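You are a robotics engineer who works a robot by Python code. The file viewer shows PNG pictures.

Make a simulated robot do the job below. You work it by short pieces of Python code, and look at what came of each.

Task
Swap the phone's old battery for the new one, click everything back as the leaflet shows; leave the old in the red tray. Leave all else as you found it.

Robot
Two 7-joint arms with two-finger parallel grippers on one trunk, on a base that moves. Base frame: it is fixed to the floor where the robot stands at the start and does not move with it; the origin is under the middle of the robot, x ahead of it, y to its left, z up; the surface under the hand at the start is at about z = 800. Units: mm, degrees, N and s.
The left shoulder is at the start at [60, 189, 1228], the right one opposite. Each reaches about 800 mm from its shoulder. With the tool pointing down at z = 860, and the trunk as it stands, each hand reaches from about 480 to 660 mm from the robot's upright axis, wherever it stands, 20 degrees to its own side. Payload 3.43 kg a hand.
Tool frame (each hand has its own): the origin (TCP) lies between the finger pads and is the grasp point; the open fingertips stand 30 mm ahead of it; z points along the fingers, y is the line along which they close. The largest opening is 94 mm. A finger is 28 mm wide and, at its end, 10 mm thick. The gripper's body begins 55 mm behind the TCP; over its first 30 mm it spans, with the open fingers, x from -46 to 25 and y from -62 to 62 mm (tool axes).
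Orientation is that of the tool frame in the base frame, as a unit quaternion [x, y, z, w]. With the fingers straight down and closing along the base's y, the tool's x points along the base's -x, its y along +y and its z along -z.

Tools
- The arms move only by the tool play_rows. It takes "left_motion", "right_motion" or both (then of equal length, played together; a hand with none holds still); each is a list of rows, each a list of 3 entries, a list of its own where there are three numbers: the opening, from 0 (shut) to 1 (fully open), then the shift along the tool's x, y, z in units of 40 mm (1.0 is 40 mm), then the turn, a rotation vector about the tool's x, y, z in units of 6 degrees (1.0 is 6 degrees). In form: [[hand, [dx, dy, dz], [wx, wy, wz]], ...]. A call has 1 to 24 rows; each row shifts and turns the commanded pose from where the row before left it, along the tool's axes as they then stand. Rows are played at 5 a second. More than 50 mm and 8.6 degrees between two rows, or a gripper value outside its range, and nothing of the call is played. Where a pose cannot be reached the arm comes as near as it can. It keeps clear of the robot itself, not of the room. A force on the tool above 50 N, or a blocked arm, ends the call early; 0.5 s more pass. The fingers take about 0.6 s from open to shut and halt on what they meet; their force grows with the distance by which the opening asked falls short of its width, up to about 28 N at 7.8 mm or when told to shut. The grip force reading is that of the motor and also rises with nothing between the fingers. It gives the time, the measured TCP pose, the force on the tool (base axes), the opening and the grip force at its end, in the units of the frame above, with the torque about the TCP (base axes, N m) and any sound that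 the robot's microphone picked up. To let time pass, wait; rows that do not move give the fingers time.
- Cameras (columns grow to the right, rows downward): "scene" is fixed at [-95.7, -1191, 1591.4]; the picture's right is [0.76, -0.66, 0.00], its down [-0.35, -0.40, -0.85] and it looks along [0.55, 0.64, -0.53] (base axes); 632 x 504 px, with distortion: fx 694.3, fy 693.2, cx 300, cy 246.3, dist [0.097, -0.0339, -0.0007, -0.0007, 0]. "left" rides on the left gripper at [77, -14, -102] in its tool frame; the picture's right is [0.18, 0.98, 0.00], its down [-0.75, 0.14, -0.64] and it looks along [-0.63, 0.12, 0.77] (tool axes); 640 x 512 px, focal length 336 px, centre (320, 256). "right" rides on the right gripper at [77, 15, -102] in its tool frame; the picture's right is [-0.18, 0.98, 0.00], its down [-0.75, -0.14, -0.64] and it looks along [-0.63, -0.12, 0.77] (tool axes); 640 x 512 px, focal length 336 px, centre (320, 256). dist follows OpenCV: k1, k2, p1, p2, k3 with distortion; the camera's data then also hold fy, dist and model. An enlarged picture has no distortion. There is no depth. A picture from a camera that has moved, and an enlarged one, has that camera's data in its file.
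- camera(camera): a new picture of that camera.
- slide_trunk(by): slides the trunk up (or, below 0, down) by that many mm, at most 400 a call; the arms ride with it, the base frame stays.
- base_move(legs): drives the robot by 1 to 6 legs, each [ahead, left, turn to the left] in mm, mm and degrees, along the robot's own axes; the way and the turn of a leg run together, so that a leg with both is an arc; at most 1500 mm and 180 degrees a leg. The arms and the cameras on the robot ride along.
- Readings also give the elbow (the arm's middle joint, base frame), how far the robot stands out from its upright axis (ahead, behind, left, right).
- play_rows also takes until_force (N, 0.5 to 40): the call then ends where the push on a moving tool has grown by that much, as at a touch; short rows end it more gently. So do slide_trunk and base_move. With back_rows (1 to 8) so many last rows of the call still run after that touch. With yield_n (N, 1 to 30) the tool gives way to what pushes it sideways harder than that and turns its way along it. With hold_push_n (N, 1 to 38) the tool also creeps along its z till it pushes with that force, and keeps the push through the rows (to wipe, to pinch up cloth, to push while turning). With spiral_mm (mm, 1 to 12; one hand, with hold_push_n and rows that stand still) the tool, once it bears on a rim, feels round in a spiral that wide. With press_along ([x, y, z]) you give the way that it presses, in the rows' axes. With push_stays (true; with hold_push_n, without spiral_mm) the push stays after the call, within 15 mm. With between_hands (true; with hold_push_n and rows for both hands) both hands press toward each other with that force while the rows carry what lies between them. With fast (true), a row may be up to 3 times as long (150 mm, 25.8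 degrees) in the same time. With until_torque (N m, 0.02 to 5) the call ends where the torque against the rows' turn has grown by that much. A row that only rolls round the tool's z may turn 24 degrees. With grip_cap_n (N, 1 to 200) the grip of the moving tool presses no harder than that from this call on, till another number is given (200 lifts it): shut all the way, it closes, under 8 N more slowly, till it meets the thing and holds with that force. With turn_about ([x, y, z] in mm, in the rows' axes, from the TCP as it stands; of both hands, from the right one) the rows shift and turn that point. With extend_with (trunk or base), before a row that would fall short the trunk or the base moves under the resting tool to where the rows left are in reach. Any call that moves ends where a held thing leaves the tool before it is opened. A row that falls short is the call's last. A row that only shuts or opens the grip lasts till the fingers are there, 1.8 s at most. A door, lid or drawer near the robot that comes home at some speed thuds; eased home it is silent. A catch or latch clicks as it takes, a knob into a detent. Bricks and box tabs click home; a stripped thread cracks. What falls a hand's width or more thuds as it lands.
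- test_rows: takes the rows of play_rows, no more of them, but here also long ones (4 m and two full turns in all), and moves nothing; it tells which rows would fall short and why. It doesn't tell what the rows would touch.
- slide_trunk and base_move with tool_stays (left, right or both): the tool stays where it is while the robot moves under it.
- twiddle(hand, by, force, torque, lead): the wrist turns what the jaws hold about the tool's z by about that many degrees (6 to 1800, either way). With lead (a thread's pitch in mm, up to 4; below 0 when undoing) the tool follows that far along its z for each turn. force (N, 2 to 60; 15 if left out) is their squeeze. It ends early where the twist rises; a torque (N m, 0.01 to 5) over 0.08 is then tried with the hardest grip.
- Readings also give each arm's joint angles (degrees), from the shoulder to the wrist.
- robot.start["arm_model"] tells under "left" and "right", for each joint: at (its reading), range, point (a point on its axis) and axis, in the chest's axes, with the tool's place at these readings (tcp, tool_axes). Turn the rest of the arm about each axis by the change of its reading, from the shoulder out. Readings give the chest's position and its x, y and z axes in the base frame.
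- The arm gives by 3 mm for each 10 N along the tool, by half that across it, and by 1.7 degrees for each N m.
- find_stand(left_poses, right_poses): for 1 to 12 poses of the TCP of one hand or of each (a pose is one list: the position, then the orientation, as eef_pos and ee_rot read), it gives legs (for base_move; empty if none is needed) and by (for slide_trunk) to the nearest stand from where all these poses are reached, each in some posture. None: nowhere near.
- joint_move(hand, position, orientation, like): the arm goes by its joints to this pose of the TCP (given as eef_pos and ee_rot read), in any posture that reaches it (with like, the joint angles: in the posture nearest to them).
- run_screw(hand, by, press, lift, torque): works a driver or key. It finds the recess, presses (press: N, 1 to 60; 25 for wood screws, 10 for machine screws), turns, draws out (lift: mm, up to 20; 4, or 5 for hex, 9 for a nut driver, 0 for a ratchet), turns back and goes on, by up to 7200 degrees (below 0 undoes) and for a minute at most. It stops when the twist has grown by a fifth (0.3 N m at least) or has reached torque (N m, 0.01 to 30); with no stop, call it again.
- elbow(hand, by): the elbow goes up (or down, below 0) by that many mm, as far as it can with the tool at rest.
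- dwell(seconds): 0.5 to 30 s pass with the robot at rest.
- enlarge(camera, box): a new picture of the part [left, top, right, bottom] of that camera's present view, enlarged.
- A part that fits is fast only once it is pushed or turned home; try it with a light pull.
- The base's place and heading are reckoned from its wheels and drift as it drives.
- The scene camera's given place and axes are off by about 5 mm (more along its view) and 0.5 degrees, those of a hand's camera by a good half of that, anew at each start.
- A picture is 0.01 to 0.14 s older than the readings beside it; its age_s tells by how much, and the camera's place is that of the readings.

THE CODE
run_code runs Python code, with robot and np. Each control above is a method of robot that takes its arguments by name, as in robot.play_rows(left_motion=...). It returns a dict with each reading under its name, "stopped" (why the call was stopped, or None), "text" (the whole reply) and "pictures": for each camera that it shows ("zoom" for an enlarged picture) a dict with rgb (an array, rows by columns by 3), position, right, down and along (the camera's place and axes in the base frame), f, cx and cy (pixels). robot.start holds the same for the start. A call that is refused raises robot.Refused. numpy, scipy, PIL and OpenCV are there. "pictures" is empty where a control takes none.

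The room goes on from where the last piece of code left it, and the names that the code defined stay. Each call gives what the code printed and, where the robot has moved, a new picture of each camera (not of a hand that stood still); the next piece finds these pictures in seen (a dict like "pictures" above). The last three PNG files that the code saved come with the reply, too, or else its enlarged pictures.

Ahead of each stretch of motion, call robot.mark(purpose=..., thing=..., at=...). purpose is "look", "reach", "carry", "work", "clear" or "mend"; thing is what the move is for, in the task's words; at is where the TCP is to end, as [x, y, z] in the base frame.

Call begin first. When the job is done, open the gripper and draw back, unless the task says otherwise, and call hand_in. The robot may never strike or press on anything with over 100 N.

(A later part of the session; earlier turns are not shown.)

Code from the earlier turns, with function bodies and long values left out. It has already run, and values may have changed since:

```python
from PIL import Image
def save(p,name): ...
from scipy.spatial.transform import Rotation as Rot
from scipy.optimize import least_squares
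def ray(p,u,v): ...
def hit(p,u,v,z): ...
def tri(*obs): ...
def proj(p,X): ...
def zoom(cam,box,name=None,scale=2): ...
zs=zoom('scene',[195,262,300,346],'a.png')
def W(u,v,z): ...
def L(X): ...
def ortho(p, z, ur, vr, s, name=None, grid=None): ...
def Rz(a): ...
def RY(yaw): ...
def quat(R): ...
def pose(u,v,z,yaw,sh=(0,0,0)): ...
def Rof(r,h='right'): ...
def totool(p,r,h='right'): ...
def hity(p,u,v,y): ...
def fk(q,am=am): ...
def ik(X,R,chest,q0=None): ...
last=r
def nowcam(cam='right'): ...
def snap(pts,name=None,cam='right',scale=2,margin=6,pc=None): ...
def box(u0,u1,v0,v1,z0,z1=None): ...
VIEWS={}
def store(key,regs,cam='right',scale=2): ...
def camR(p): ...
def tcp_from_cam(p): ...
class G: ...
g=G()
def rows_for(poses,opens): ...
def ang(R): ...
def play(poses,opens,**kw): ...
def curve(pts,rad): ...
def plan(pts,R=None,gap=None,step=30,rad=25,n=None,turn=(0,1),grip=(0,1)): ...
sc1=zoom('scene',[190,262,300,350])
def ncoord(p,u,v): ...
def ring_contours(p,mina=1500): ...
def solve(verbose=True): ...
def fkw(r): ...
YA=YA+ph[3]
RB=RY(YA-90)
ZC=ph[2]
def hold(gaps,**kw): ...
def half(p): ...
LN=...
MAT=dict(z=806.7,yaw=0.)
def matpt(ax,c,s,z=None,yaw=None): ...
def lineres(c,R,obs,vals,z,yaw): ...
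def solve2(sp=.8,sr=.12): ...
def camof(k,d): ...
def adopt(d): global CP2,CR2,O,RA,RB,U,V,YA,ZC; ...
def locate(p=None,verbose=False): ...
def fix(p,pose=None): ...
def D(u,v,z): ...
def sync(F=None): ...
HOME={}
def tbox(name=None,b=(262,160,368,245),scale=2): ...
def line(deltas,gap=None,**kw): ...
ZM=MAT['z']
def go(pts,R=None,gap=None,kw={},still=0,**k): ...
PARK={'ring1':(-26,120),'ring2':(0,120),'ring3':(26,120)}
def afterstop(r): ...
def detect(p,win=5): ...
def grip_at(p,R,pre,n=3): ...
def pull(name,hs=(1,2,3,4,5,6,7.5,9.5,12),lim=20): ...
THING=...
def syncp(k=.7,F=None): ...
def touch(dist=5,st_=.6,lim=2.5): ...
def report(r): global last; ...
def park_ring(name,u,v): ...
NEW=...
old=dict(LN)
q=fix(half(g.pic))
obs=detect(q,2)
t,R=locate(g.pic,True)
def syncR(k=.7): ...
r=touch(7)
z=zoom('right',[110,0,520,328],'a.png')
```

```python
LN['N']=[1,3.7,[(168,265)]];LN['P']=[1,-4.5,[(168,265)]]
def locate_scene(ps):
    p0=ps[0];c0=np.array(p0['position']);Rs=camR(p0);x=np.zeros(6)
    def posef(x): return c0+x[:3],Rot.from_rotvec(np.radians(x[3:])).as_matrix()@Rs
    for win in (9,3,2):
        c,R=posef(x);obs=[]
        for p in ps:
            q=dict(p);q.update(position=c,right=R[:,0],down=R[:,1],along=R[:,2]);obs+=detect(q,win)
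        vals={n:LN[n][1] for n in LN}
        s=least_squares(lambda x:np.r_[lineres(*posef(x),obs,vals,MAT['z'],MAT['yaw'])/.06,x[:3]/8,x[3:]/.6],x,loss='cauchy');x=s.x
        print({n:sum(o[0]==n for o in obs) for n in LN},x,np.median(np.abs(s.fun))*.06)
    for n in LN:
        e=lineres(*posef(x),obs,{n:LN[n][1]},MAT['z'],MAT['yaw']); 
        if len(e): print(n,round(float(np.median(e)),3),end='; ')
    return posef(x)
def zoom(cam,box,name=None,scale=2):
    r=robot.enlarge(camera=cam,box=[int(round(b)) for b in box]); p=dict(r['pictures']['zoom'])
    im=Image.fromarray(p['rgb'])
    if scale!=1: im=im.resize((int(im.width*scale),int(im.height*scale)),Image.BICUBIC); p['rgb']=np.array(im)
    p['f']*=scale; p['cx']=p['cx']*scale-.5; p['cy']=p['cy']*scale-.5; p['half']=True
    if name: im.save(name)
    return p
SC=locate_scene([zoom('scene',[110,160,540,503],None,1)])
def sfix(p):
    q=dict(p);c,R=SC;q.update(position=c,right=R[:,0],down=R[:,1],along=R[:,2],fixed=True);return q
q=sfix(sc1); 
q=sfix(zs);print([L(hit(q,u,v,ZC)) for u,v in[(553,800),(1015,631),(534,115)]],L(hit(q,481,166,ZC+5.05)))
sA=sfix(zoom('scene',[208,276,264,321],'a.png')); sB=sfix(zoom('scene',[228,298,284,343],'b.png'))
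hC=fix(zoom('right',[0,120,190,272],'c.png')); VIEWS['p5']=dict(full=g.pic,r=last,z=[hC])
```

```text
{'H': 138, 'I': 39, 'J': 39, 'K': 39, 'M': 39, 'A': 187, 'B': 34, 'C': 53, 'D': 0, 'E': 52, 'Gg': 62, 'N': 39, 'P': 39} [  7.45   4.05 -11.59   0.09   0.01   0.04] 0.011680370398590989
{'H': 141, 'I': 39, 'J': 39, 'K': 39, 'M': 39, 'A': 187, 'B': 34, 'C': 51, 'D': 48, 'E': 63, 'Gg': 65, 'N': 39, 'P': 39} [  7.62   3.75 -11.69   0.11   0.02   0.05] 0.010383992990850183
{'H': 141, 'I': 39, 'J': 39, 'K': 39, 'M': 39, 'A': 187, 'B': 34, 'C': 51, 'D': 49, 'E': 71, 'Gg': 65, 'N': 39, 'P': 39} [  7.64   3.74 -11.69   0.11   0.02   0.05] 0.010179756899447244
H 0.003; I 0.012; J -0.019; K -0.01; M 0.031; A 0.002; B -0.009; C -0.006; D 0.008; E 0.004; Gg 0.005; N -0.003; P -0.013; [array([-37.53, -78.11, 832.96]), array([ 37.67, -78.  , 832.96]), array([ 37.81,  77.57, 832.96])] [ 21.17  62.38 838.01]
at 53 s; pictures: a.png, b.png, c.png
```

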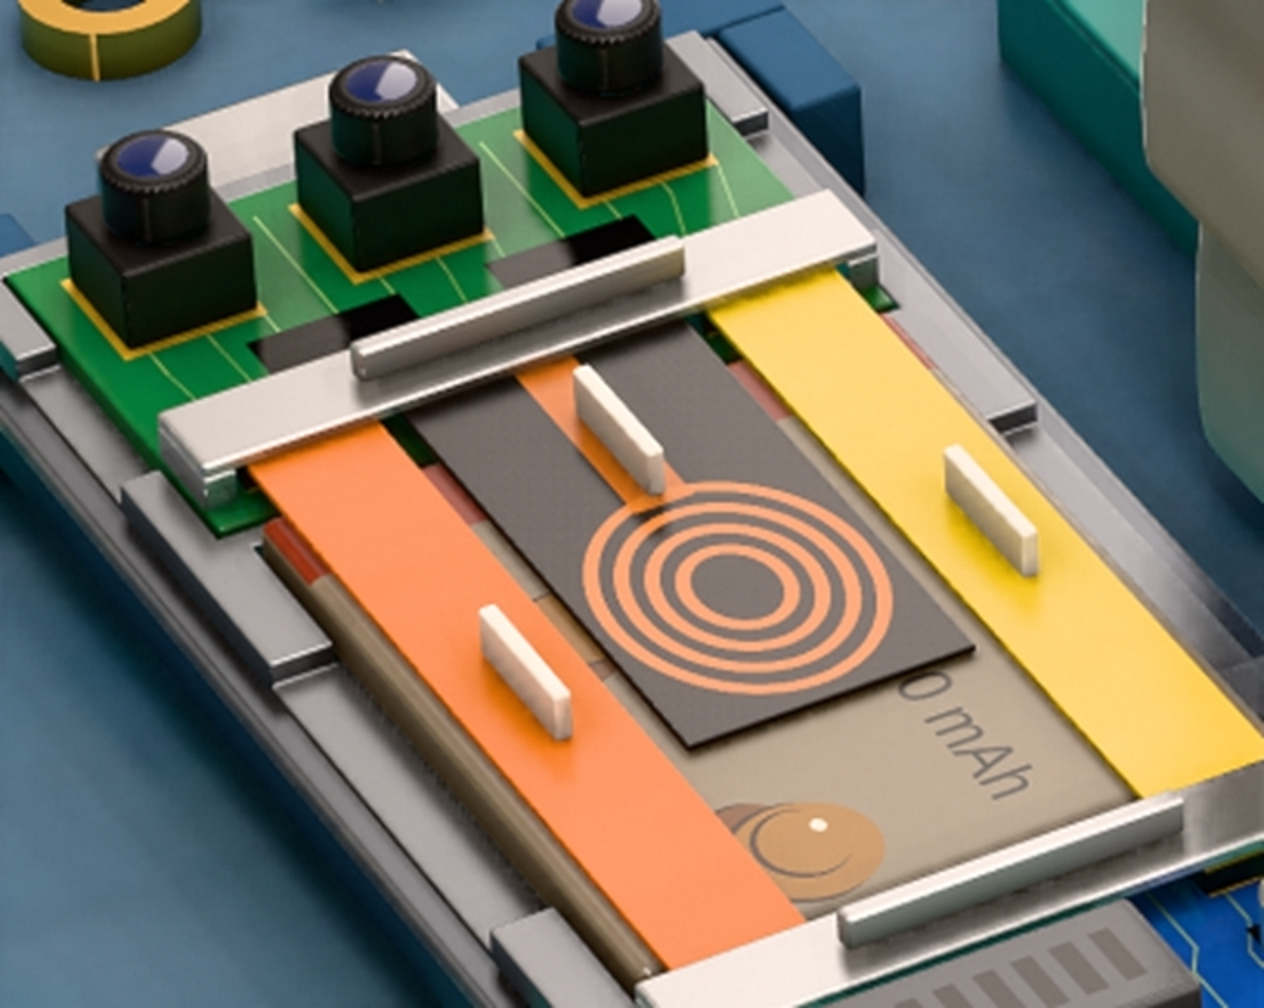

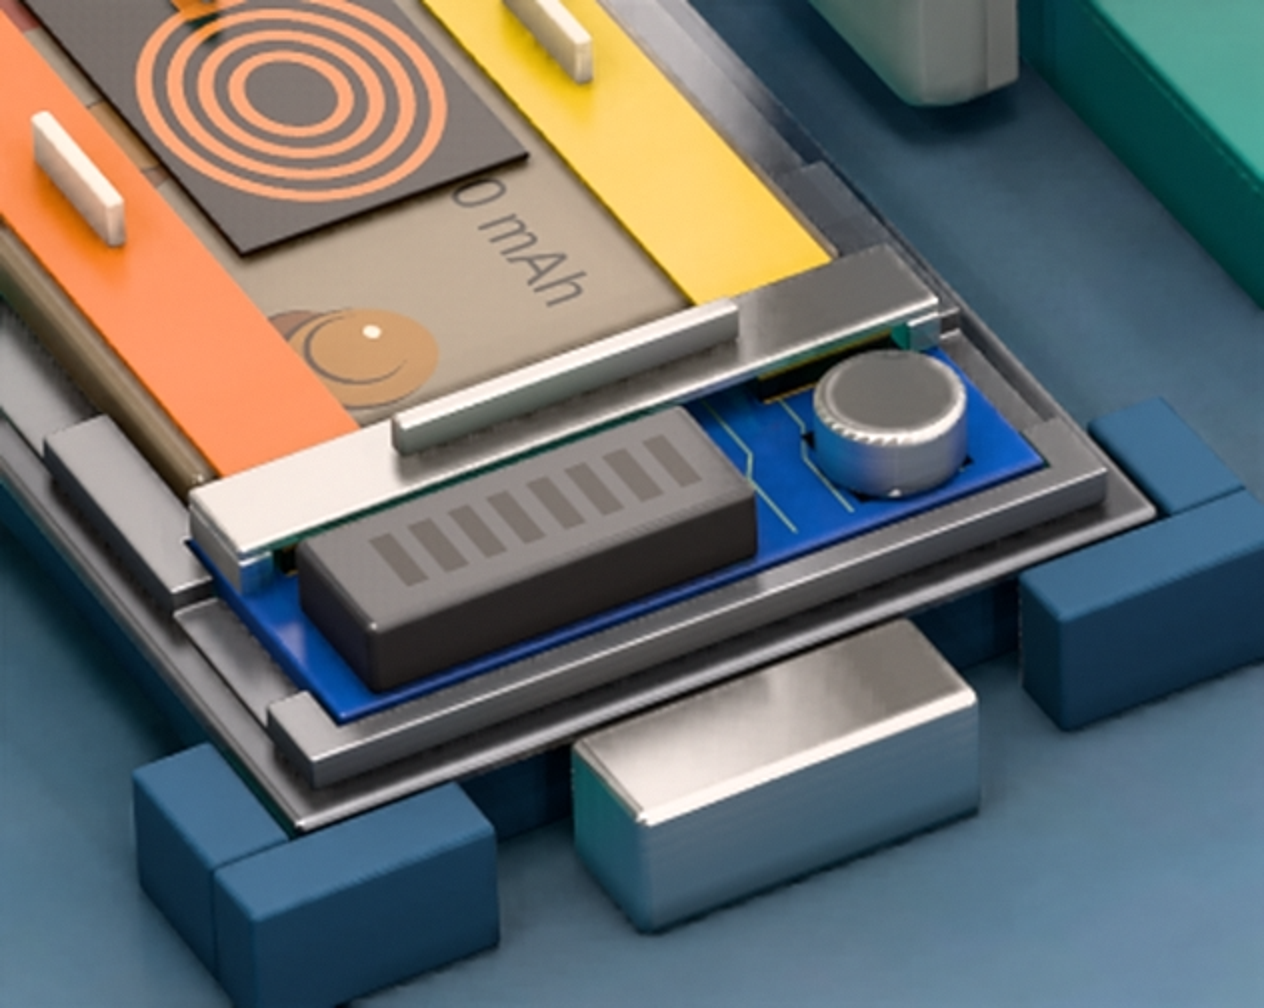

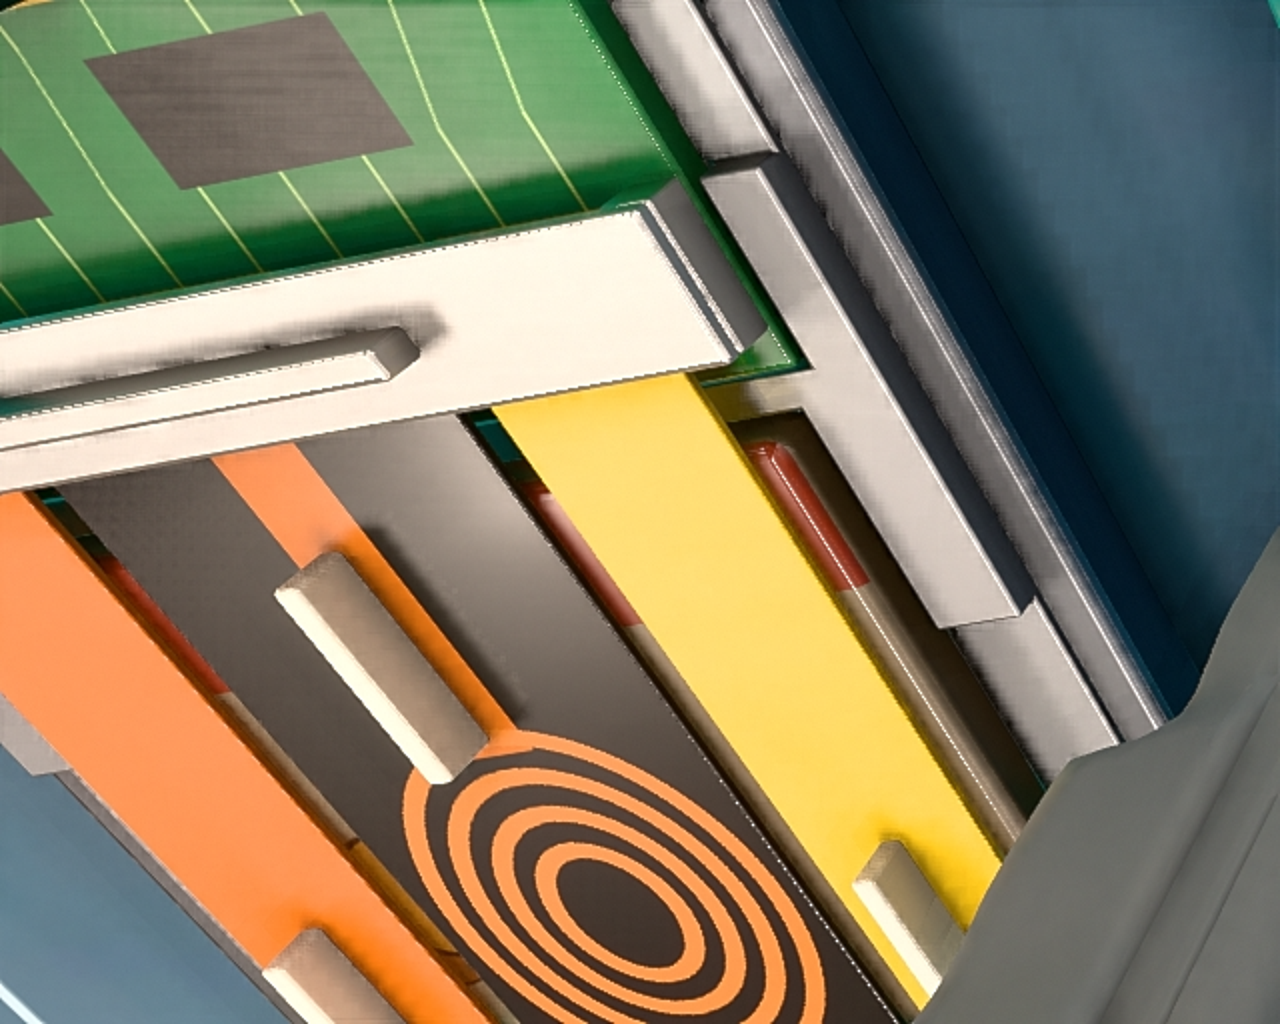

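```python
g.cp,g.cR=locate(g.pic,True); print(L(g.cp)); hC.pop('fixed'); 
_p=nowcam(); hC.update({k:_p[k] for k in('position','right','down','along')}); hC=fix(hC)
def T(nm,*obs):
    X,e=tri(*obs); print(nm,L(X),e); return L(X)
T('brT far corner v+',(sA,830,188),(hC,641,208))
T('brT far corner v-',(sA,874,238),(hC,730,361))
T('rib far end v-',(sA,684,244),(hC,387,378))
T('rib far end v+',(sA,674,236),(hC,369,350))
T('rib far end base v-',(sA,685,273),(hC,420,356))
T('coil tab top v+',(sA,582,368),(hC,285,592))
T('coil tab top v-',(sA,655,452),(hC,442,783))
T('yellow tab top v+',(sA,953,447),(hC,862,881))
T('orange tab top v+',(sA,488,607),(hC,271,968))
T('coil centre',(sA,737,586),(hC,620,911))
T('chip corner',(sA,632,214),(hC,324,12))
T('frame boss',(sA,1036,406),(hC,1019,614))
T('yellow/bracket',(sA,705,311),(hC,493,408))
```

```text
{'H': 19, 'I': 9, 'J': 7, 'K': 0, 'M': 0, 'A': 25, 'B': 2, 'C': 0, 'D': 0, 'E': 0, 'Gg': 0, 'N': 26, 'P': 26} corr [-0.49  1.14  1.2   0.01 -0.07  0.11] sd [0.03 0.05 0.06 0.03 0.02 0.03] rms 0.03873823745582391
[102.14  -0.81 842.12]
brT far corner v+ [ 31.01  41.22 827.36] [0.2, 0.2]
brT far corner v- [ 30.76  32.61 827.58] [0.23, 0.23]
rib far end v- [ 14.81  36.03 830.82] [0.06, 0.06]
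rib far end v+ [ 14.74  37.61 830.66] [0.12, 0.12]
rib far end base v- [ 14.74  35.92 827.94] [0.1, 0.1]
coil tab top v+ [ -0.06  25.05 830.55] [0.03, 0.03]
coil tab top v- [ -0.12  11.37 830.61] [0.13, 0.13]
yellow tab top v+ [ 20.99  -0.29 830.51] [0.06, 0.06]
orange tab top v+ [-20.97  -0.23 830.48] [0.02, 0.02]
coil centre [ -0.08  -2.73 826.1 ] [0.08, 0.08]
chip corner [ 17.77  52.26 822.82] [0.18, 0.18]
frame boss [ 34.61  11.84 821.93] [0.03, 0.03]
yellow/bracket [ 14.86  31.99 826.28] [0.43, 0.43]
at 53 s; pictures: none, as the robot has not moved
```

```python
print('brB',[L(hit(sB,u,v,827.7)) for u,v in[(190,490),(240,556),(938,300),(887,245)]])
print('brT',[L(hit(sA,u,v,827.7)) for u,v in[(160,414),(204,470),(874,238),(830,188)]])
print('speaker',L(hit(sB,372,692,822.8)),[L(hit(sB,372,626,z)) for z in(828.5,829.3)],L(hit(sB,298,543,829.3)))
print('frame',[L(hit(sB,u,v,822.0)) for u,v in[(45,440),(172,592),(312,765),(1106,470)]])
syncp(.8);syncR(.5)
robot.mark(purpose='reach',thing='upper bracket',at=list(W(0,36.85,854.6)))
p=L(g.p)
r=go([W(p[0],p[1],880),W(0,36.85,880),W(0,36.85,866)],RB,gap=69,step=22,rad=20,grip=(.45,.8))
zz=store('p6',[box(-38,38,20,75,820,835),box(-38,38,-25,30,820,832),box(-38,38,-80,-20,820,832)])
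for q,n in zip(zz,'abc'): Image.fromarray(q['rgb']).save(n+'.png')
VIEWS['p6']['pose']=(g.cp,g.cR); locate(g.pic,True)
```

```text
brB [array([-30.89, -46.55, 827.7 ]), array([-31.25, -55.9 , 827.7 ]), array([ 30.54, -55.36, 827.7 ]), array([ 30.52, -47.02, 827.7 ])]
brT [array([-30.92,  40.78, 827.7 ]), array([-31.13,  31.9 , 827.7 ]), array([ 30.56,  32.7 , 827.7 ]), array([ 30.71,  41.  , 827.7 ])]
speaker [-27.5  -70.44 822.8 ] [array([-26.85, -69.73, 828.5 ]), array([-27.28, -70.64, 829.3 ])] [-27.53 -58.61 829.3 ]
frame [array([-34.83, -28.35, 822.  ]), array([-34.78, -50.6 , 822.  ]), array([-35.02, -75.04, 822.  ]), array([ 34.78, -74.68, 822.  ])]
t 55.9 cmd [  0.    36.85 866.  ] TRUE [ -1.27  36.75 864.65] sd 0.15 ang [-90.23   0.     0.04] F [ 0.75  0.34 -1.3 ] T [-0.01  0.01 -0.04] gap 68.2 gf 0.1 stop  
{'H': 40, 'I': 14, 'J': 15, 'K': 8, 'M': 6, 'A': 44, 'B': 4, 'C': 0, 'D': 0, 'E': 0, 'Gg': 0, 'N': 0, 'P': 0} corr [ 0.62  0.32 -0.69  0.04 -0.07  0.07] sd [0.07 0.15 0.03 0.02 0.04 0.01] rms 0.02748924735216453
at 56 s; pictures: scene, right, a.png, b.png, c.png
```

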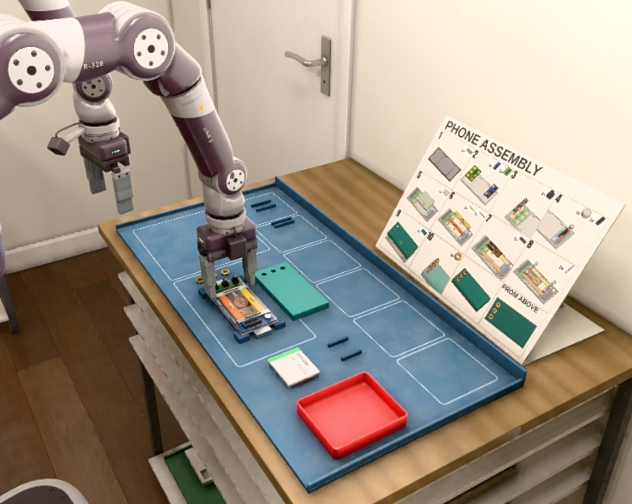

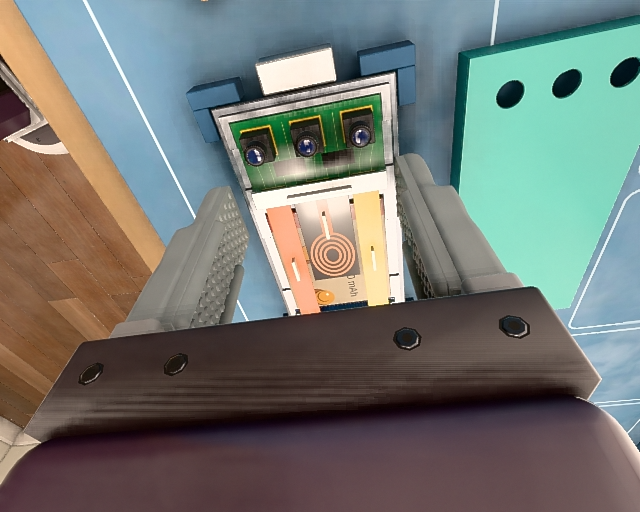

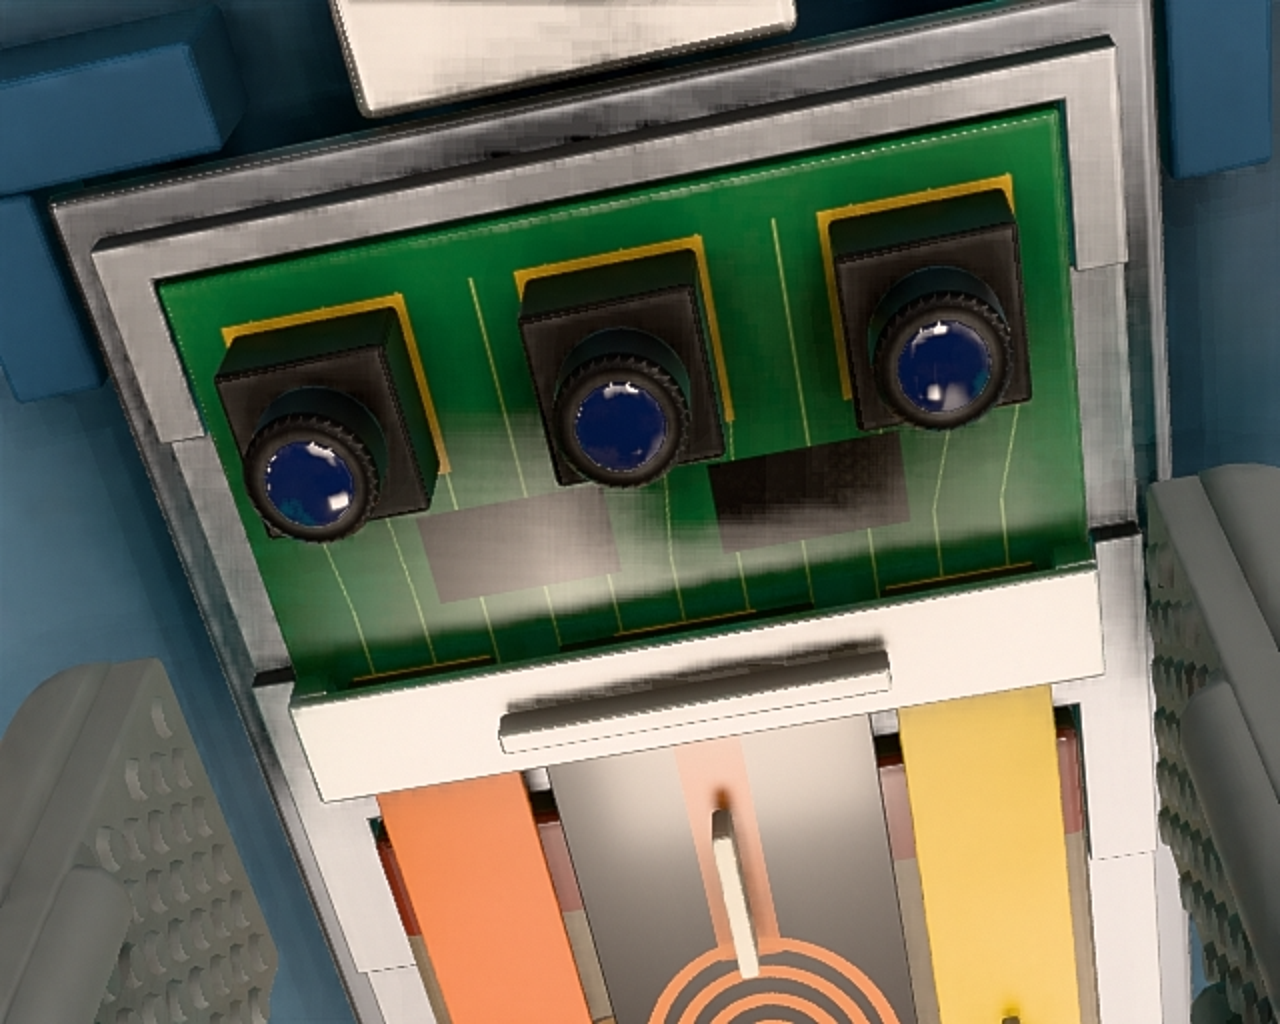

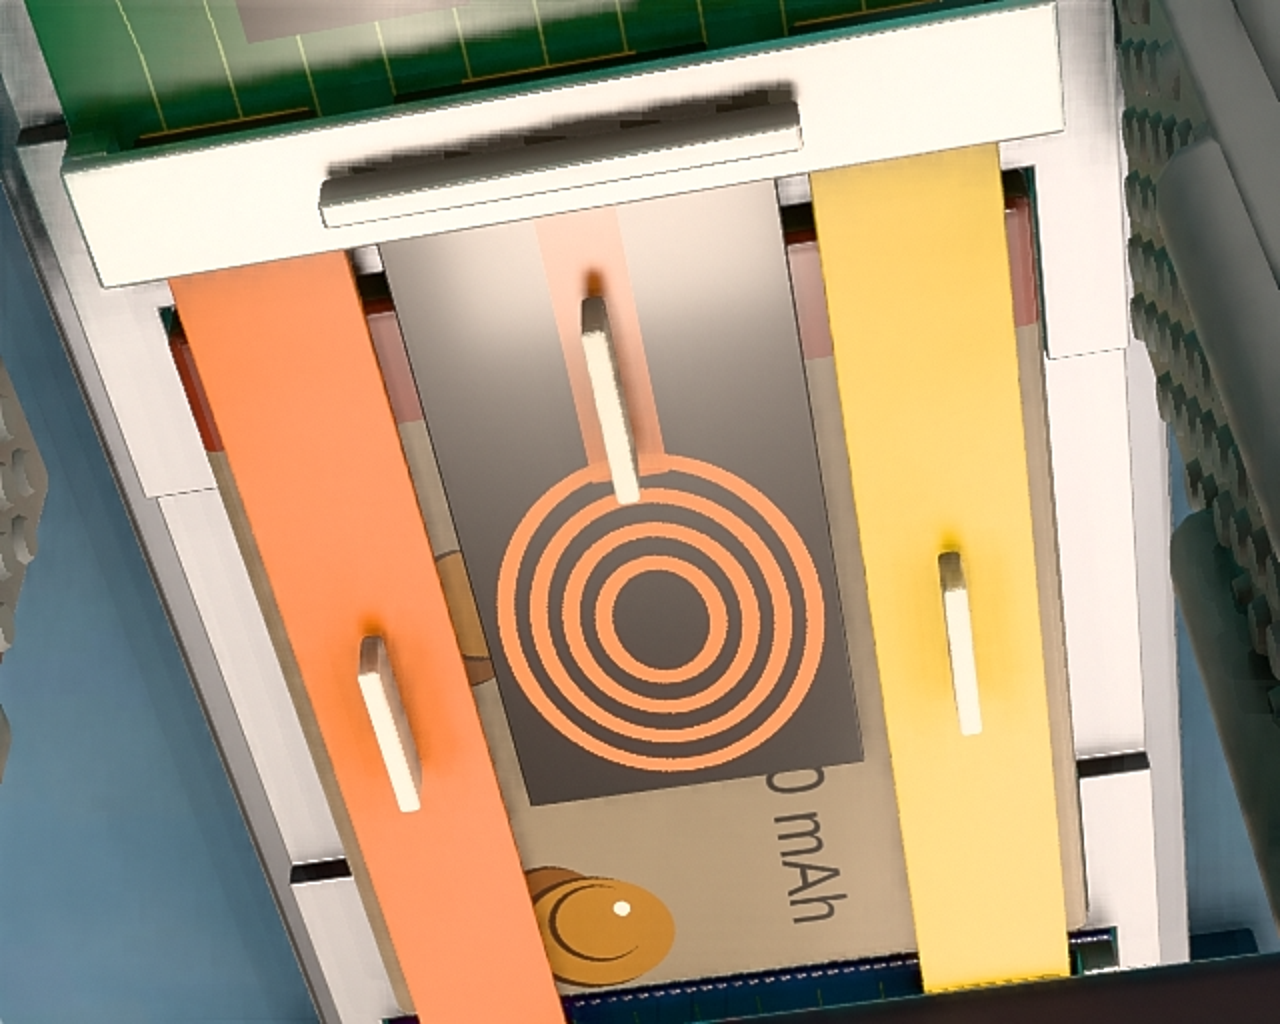

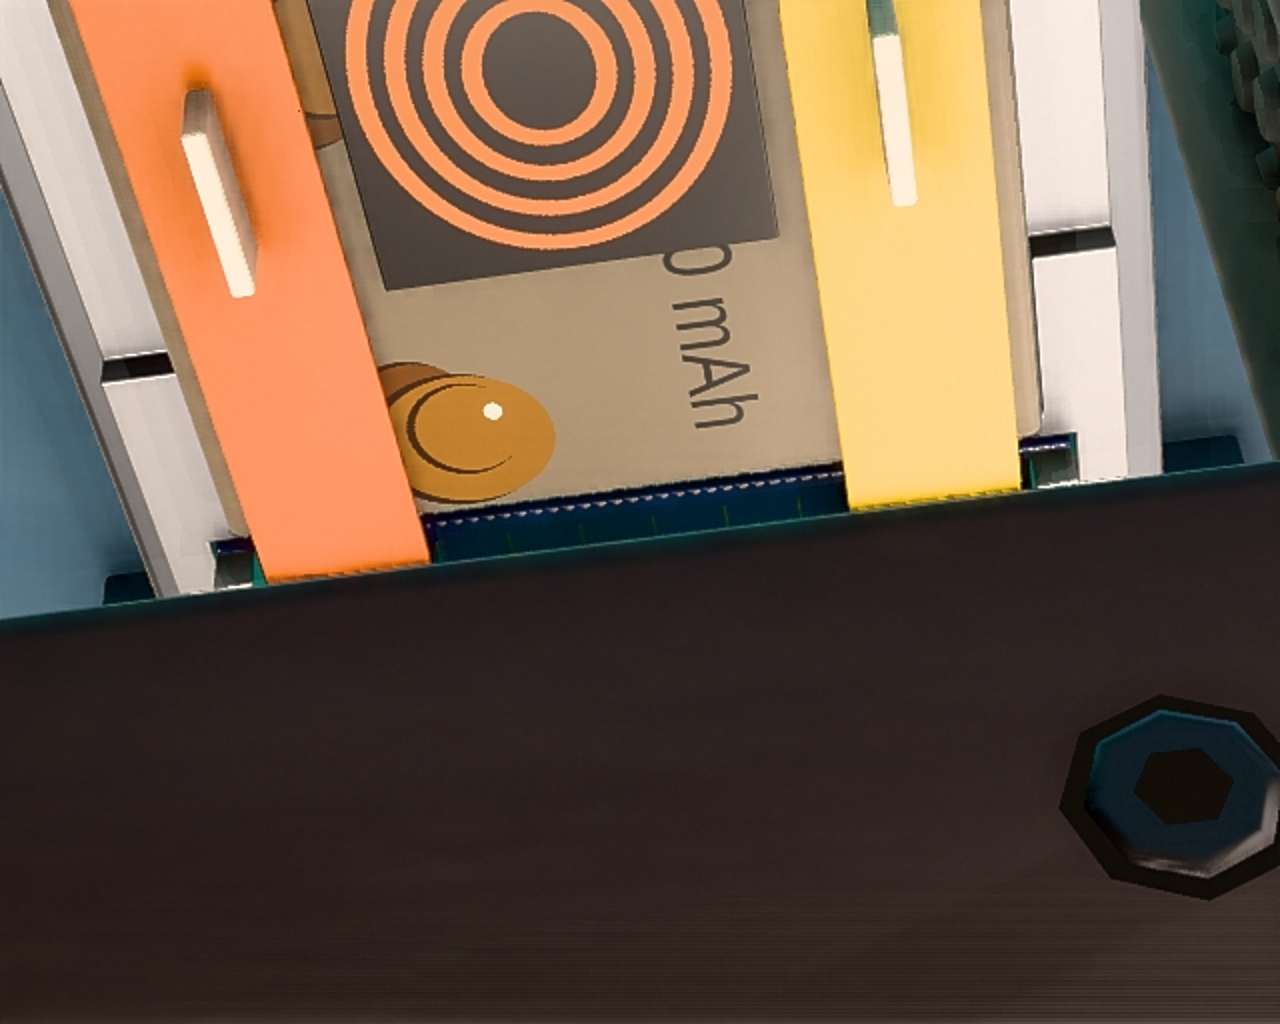

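```python
a,b,c=[fix(q) for q in zz]
T('brT near v-',(sA,204,470),(b,104,289));T('brT far v-',(sA,874,238),(b,1064,131));T('brT near v+',(sA,160,414),(b,65,176));T('brT far v+',(sA,830,188),(b,1055,5))
T('coil corner near',(sA,690,745),(b,532,805));T('coil corner far',(sA,974,647),(b,862,761))
T('coil tab v-',(sA,655,452),(b,628,501));T('or tab v-',(sA,563,697),(b,409,810));T('ye tab v-',(sA,1029,534),(b,972,734))
T('chip',(sA,402,295),(a,601,488));T('chip2',(sA,632,214),(a,898,430));T('pad',(sA,62,283),(a,222,329))
T('boss',(sA,273,666),(b,146,497));T('boss2',(sB,45,440),(b,291,883))
T('dot on battery',(sB,372,331),(c,492,411))
syncp(.6);syncR(.5)
r=go([W(0,36.85,855.0)],RB,gap=66,n=4,still=2)
```

```text
brT near v- [-30.82  32.32 827.32] [0.12, 0.12]
brT far v- [ 30.74  32.6  827.79] [0.21, 0.21]
brT near v+ [-30.68  40.87 827.55] [0.18, 0.18]
brT far v+ [ 30.82  41.02 827.69] [0.1, 0.1]
coil corner near [-12.81 -19.53 826.05] [0.04, 0.04]
coil corner far [ 12.72 -19.63 825.99] [0.14, 0.14]
coil tab v- [ -0.05  11.55 830.58] [0.11, 0.11]
or tab v- [-21.09 -14.08 830.53] [0.04, 0.04]
ye tab v- [ 20.91 -14.02 830.6 ] [0.21, 0.21]
chip [ -3.93  51.94 822.8 ] [0.0, 0.0]
chip2 [ 17.87  52.36 822.89] [0.21, 0.21]
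pad [-27.45  68.2  822.74] [0.01, 0.01]
boss [-34.79  11.93 822.1 ] [0.0, 0.0]
boss2 [-34.79 -28.4  822.02] [0.06, 0.06]
dot on battery [ -8.16 -32.98 825.24] [0.06, 0.06]
t 57.3 cmd [  0.    36.85 855.  ] TRUE [ -0.46  36.78 854.34] sd 0.18 ang [-89.74   0.07   0.11] Fmean [ 0.28 -0.35  0.18] T [0.01 0.03 0.  ] gap 66.8 gf 0.1 stop
at 57 s; pictures: scene, right
```

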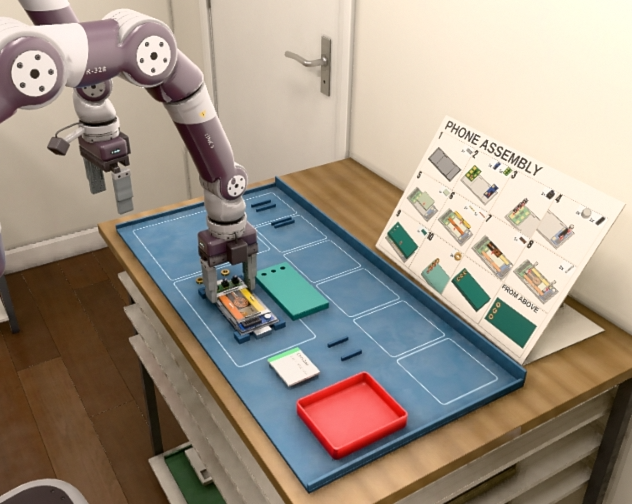

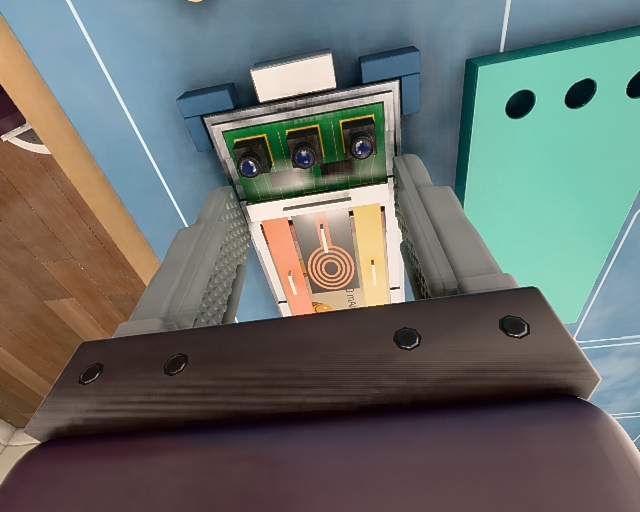

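```python
HB=(205,140,425,316)
def hbox(name=None): return zoom('right',HB,name)
def pull(name,hs=(1,2,3,4,5,6,7.5,9.5,12),lim=20):
    HOME[name]=dict(p=g.cp.copy(),R=g.cR.copy(),F=g.F.copy(),hand=tbox(),hb=hbox(),full=g.pic,gap=last['right_finger_gap'])
    robot.mark(purpose='work',thing=THING[name],at=list(g.p+D(0,0,hs[-1])))
    c=D(.15*g.F[0],.15*g.F[1],0)
    r=line([c+D(0,0,h) for h in hs],until_force=lim)
    HOME[name].update(free=hbox('a.png'),freet=tbox(),freefull=g.pic,freep=(g.cp.copy(),g.cR.copy())); return r
syncp(.7)
r=grip_at(W(0,36.8,855.0),g.R,63,n=1)
if 59<last['right_finger_gap']<63 and np.abs(g.F).max()<8 and g.cp[2]>854.2:
    r=pull('brT')
s=zoom('scene',[195,265,295,345],'b.png')
```

```text
t 58.4 cmd [  0.   36.8 855. ] TRUE [  0.03  37.84 855.34] sd 0.19 ang [-89.74   0.07  -0.12] Fmean [ 0.28 -0.52  0.33] T [-0.01  0.05  0.03] gap 61.1 gf 28.4 stop  
t 60.6 cmd [  0.04  36.72 867.  ] TRUE [  0.08  36.43 867.87] sd 0.15 ang [-89.73   0.11  -0.1 ] F [-0.23 -0.45  0.6 ] T [-0.    0.01 -0.01] gap 61.1 gf 28.5 stop  {'heard': 'pop'}
at 61 s; pictures: scene, right, a.png, b.png
```

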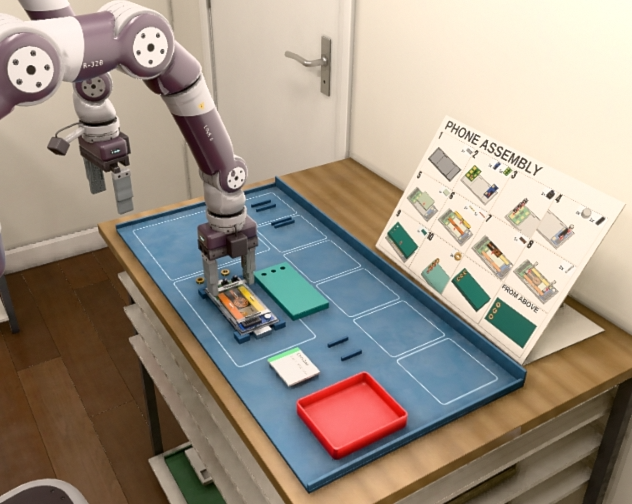

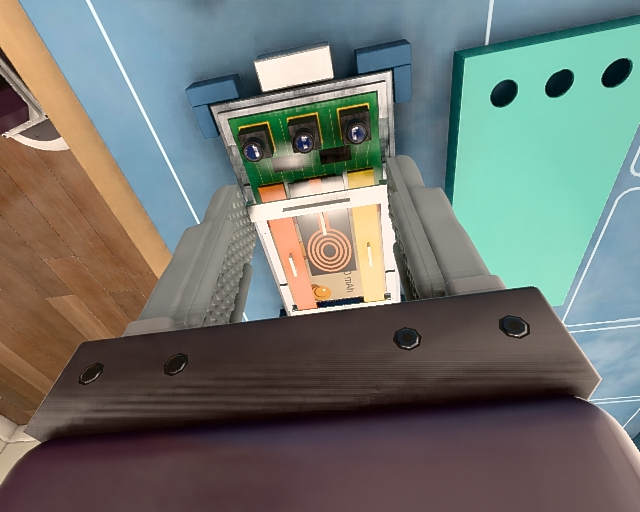

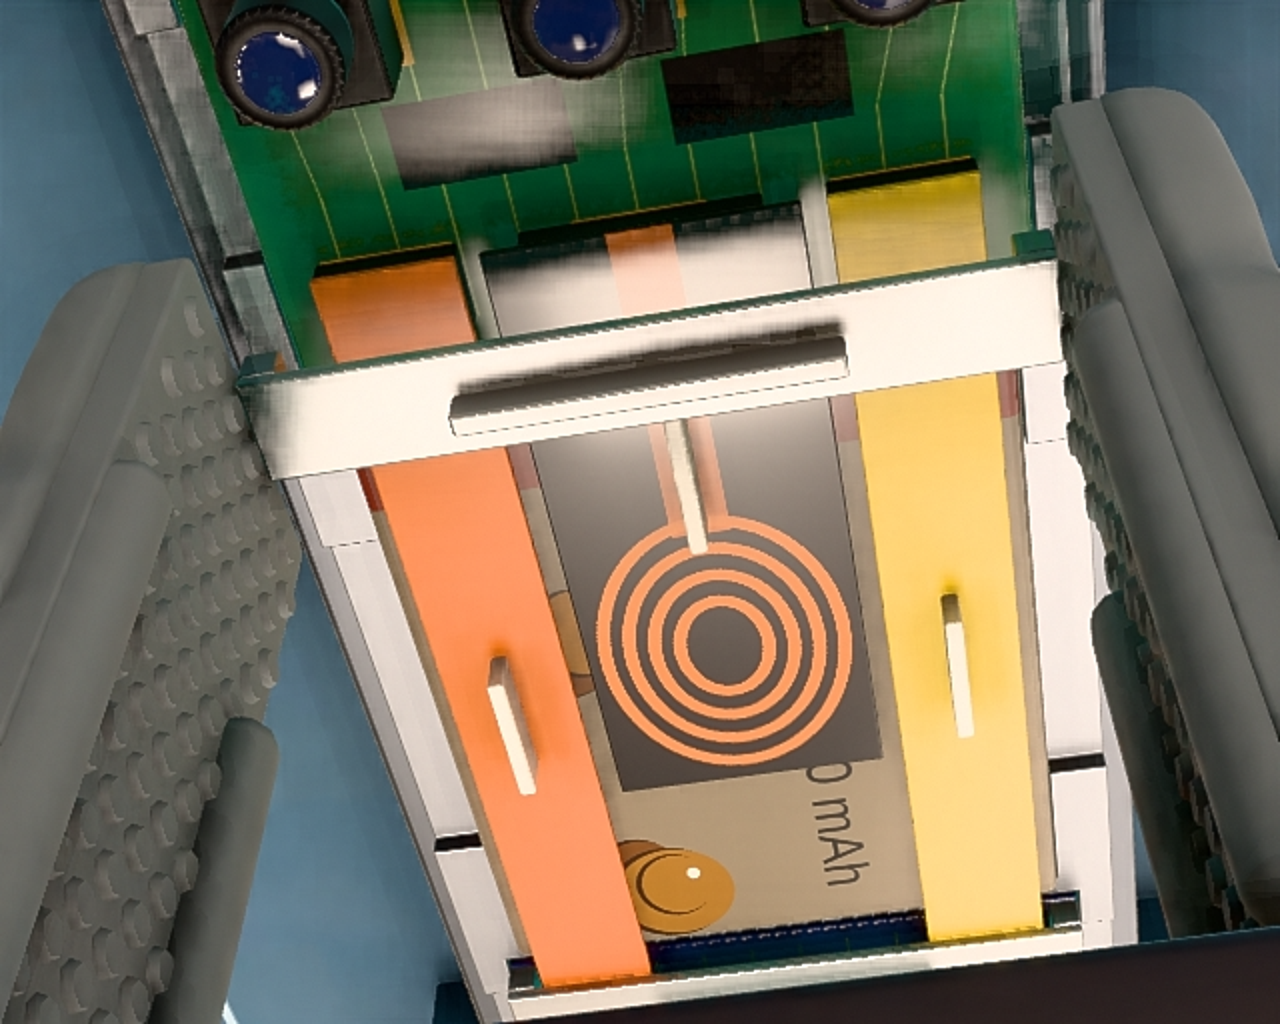

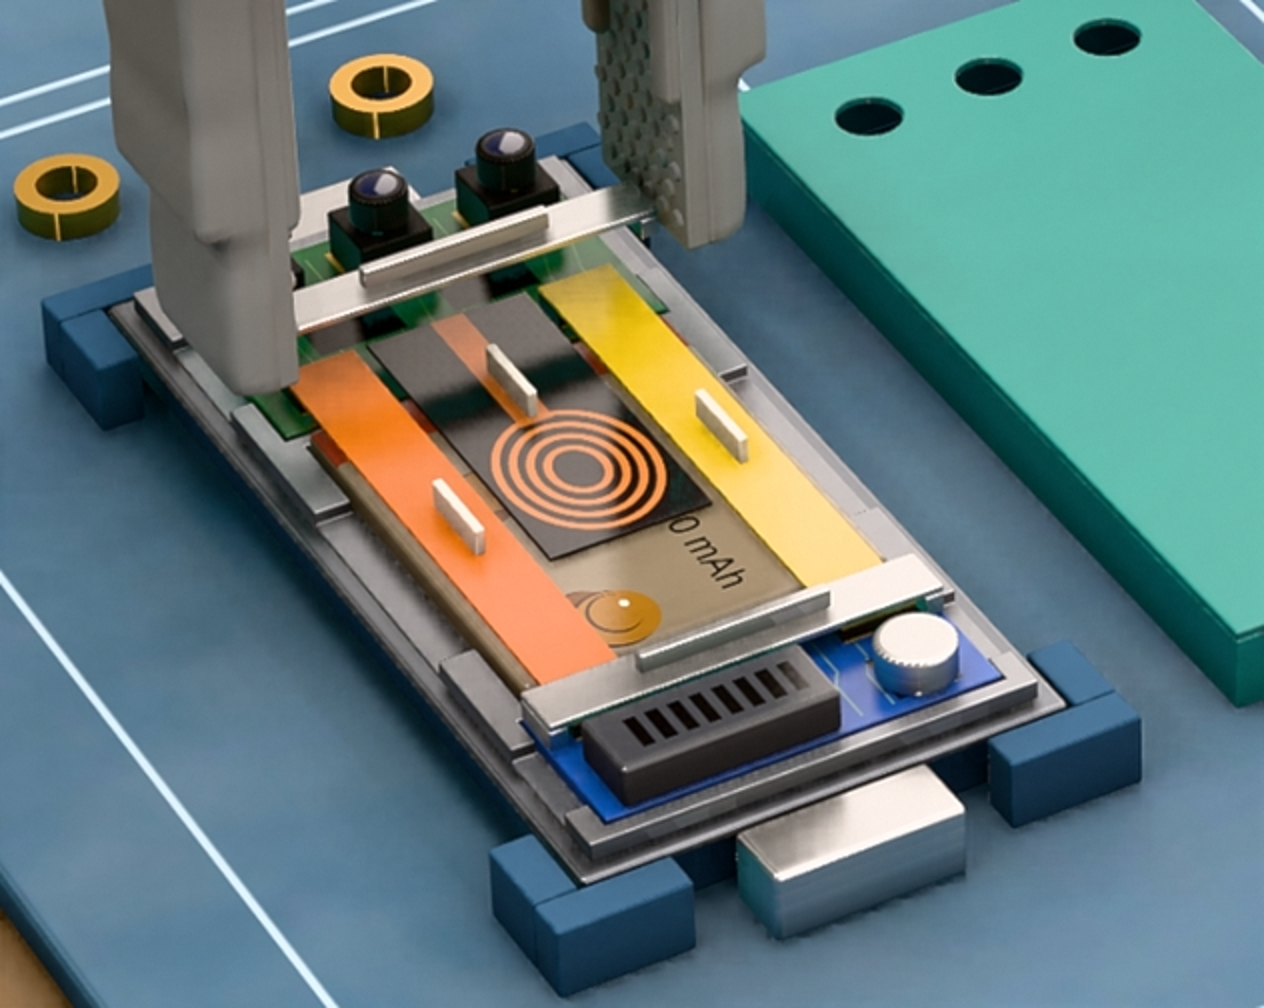

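```python
ZMC=806.9
def park(name,u,v,zbot,zlift,opens,R=None,above=2.5):
    zd=HOME[name]['p'][2]-zbot+ZMC; p=L(g.p)
    robot.mark(purpose='carry',thing=THING[name],at=list(W(u,v,zd)))
    go([W(p[0],p[1],zlift),W(u,v,zlift),W(u,v,zd+above)],R,step=24,rad=20)
    r=touch(7)
    if not r['stopped']: return False
    PARK[name]=dict(p=g.cp.copy(),R=g.cR.copy(),held=hbox(),heldt=tbox(),full=g.pic)
    robot.mark(purpose='clear',thing=THING[name],at=list(g.p))
    hold(opens); PARK[name].update(p2=g.cp.copy(),R2=g.cR.copy(),rel=hbox('a.png'),relt=tbox(),full2=g.pic); return True
syncp(.5)
ok=park('brT',0,158,822.8,883,[63,68])
if ok:
    robot.mark(purpose='reach',thing='lower bracket',at=list(W(0,-51.2,855)))
    p=L(g.p)
    r=go([W(p[0],p[1],882),W(0,-51.2,882),W(0,-51.2,864)],RB,step=28,rad=22)
    z=hbox('b.png')
```

```text
t 63.2 cmd [ -0.   158.   841.94] TRUE [ -0.28 159.8  842.34] sd 0.04 ang [-89.75   0.09  -0.13] F [-0.15  0.28 -0.9 ] T [0.02 0.   0.01] gap 61.1 gf 28.0 stop  
t 65.5 cmd [ -0.   158.   835.34] TRUE [  0.31 159.15 839.59] sd 0.04 ang [-89.77   0.1   -0.11] F [-0.14  0.79 -0.6 ] T [-0.01  0.02  0.04] gap 61.1 gf 27.9 stop stopped in row 9 (right hand): the force on the tool changed by as much as was asked; the commanded pose now l 
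t 66.2 cmd [  0.31 159.15 839.59] TRUE [  0.88 158.58 839.62] sd 0.05 ang [-89.74   0.22  -0.13] Fmean [ 0.13 -0.1   0.14] T [ 0.01 -0.02 -0.02] gap 67.9 gf 0.1 stop  
t 69.5 cmd [ -0.  -51.2 864. ] TRUE [  1.23 -51.72 863.87] sd 0.07 ang [-89.7    0.24  -0.07] F [-0.65 -0.32 -0.4 ] T [-0.    0.06 -0.02] gap 67.9 gf 0.1 stop
at 69 s; pictures: scene, right, a.png, b.png
```

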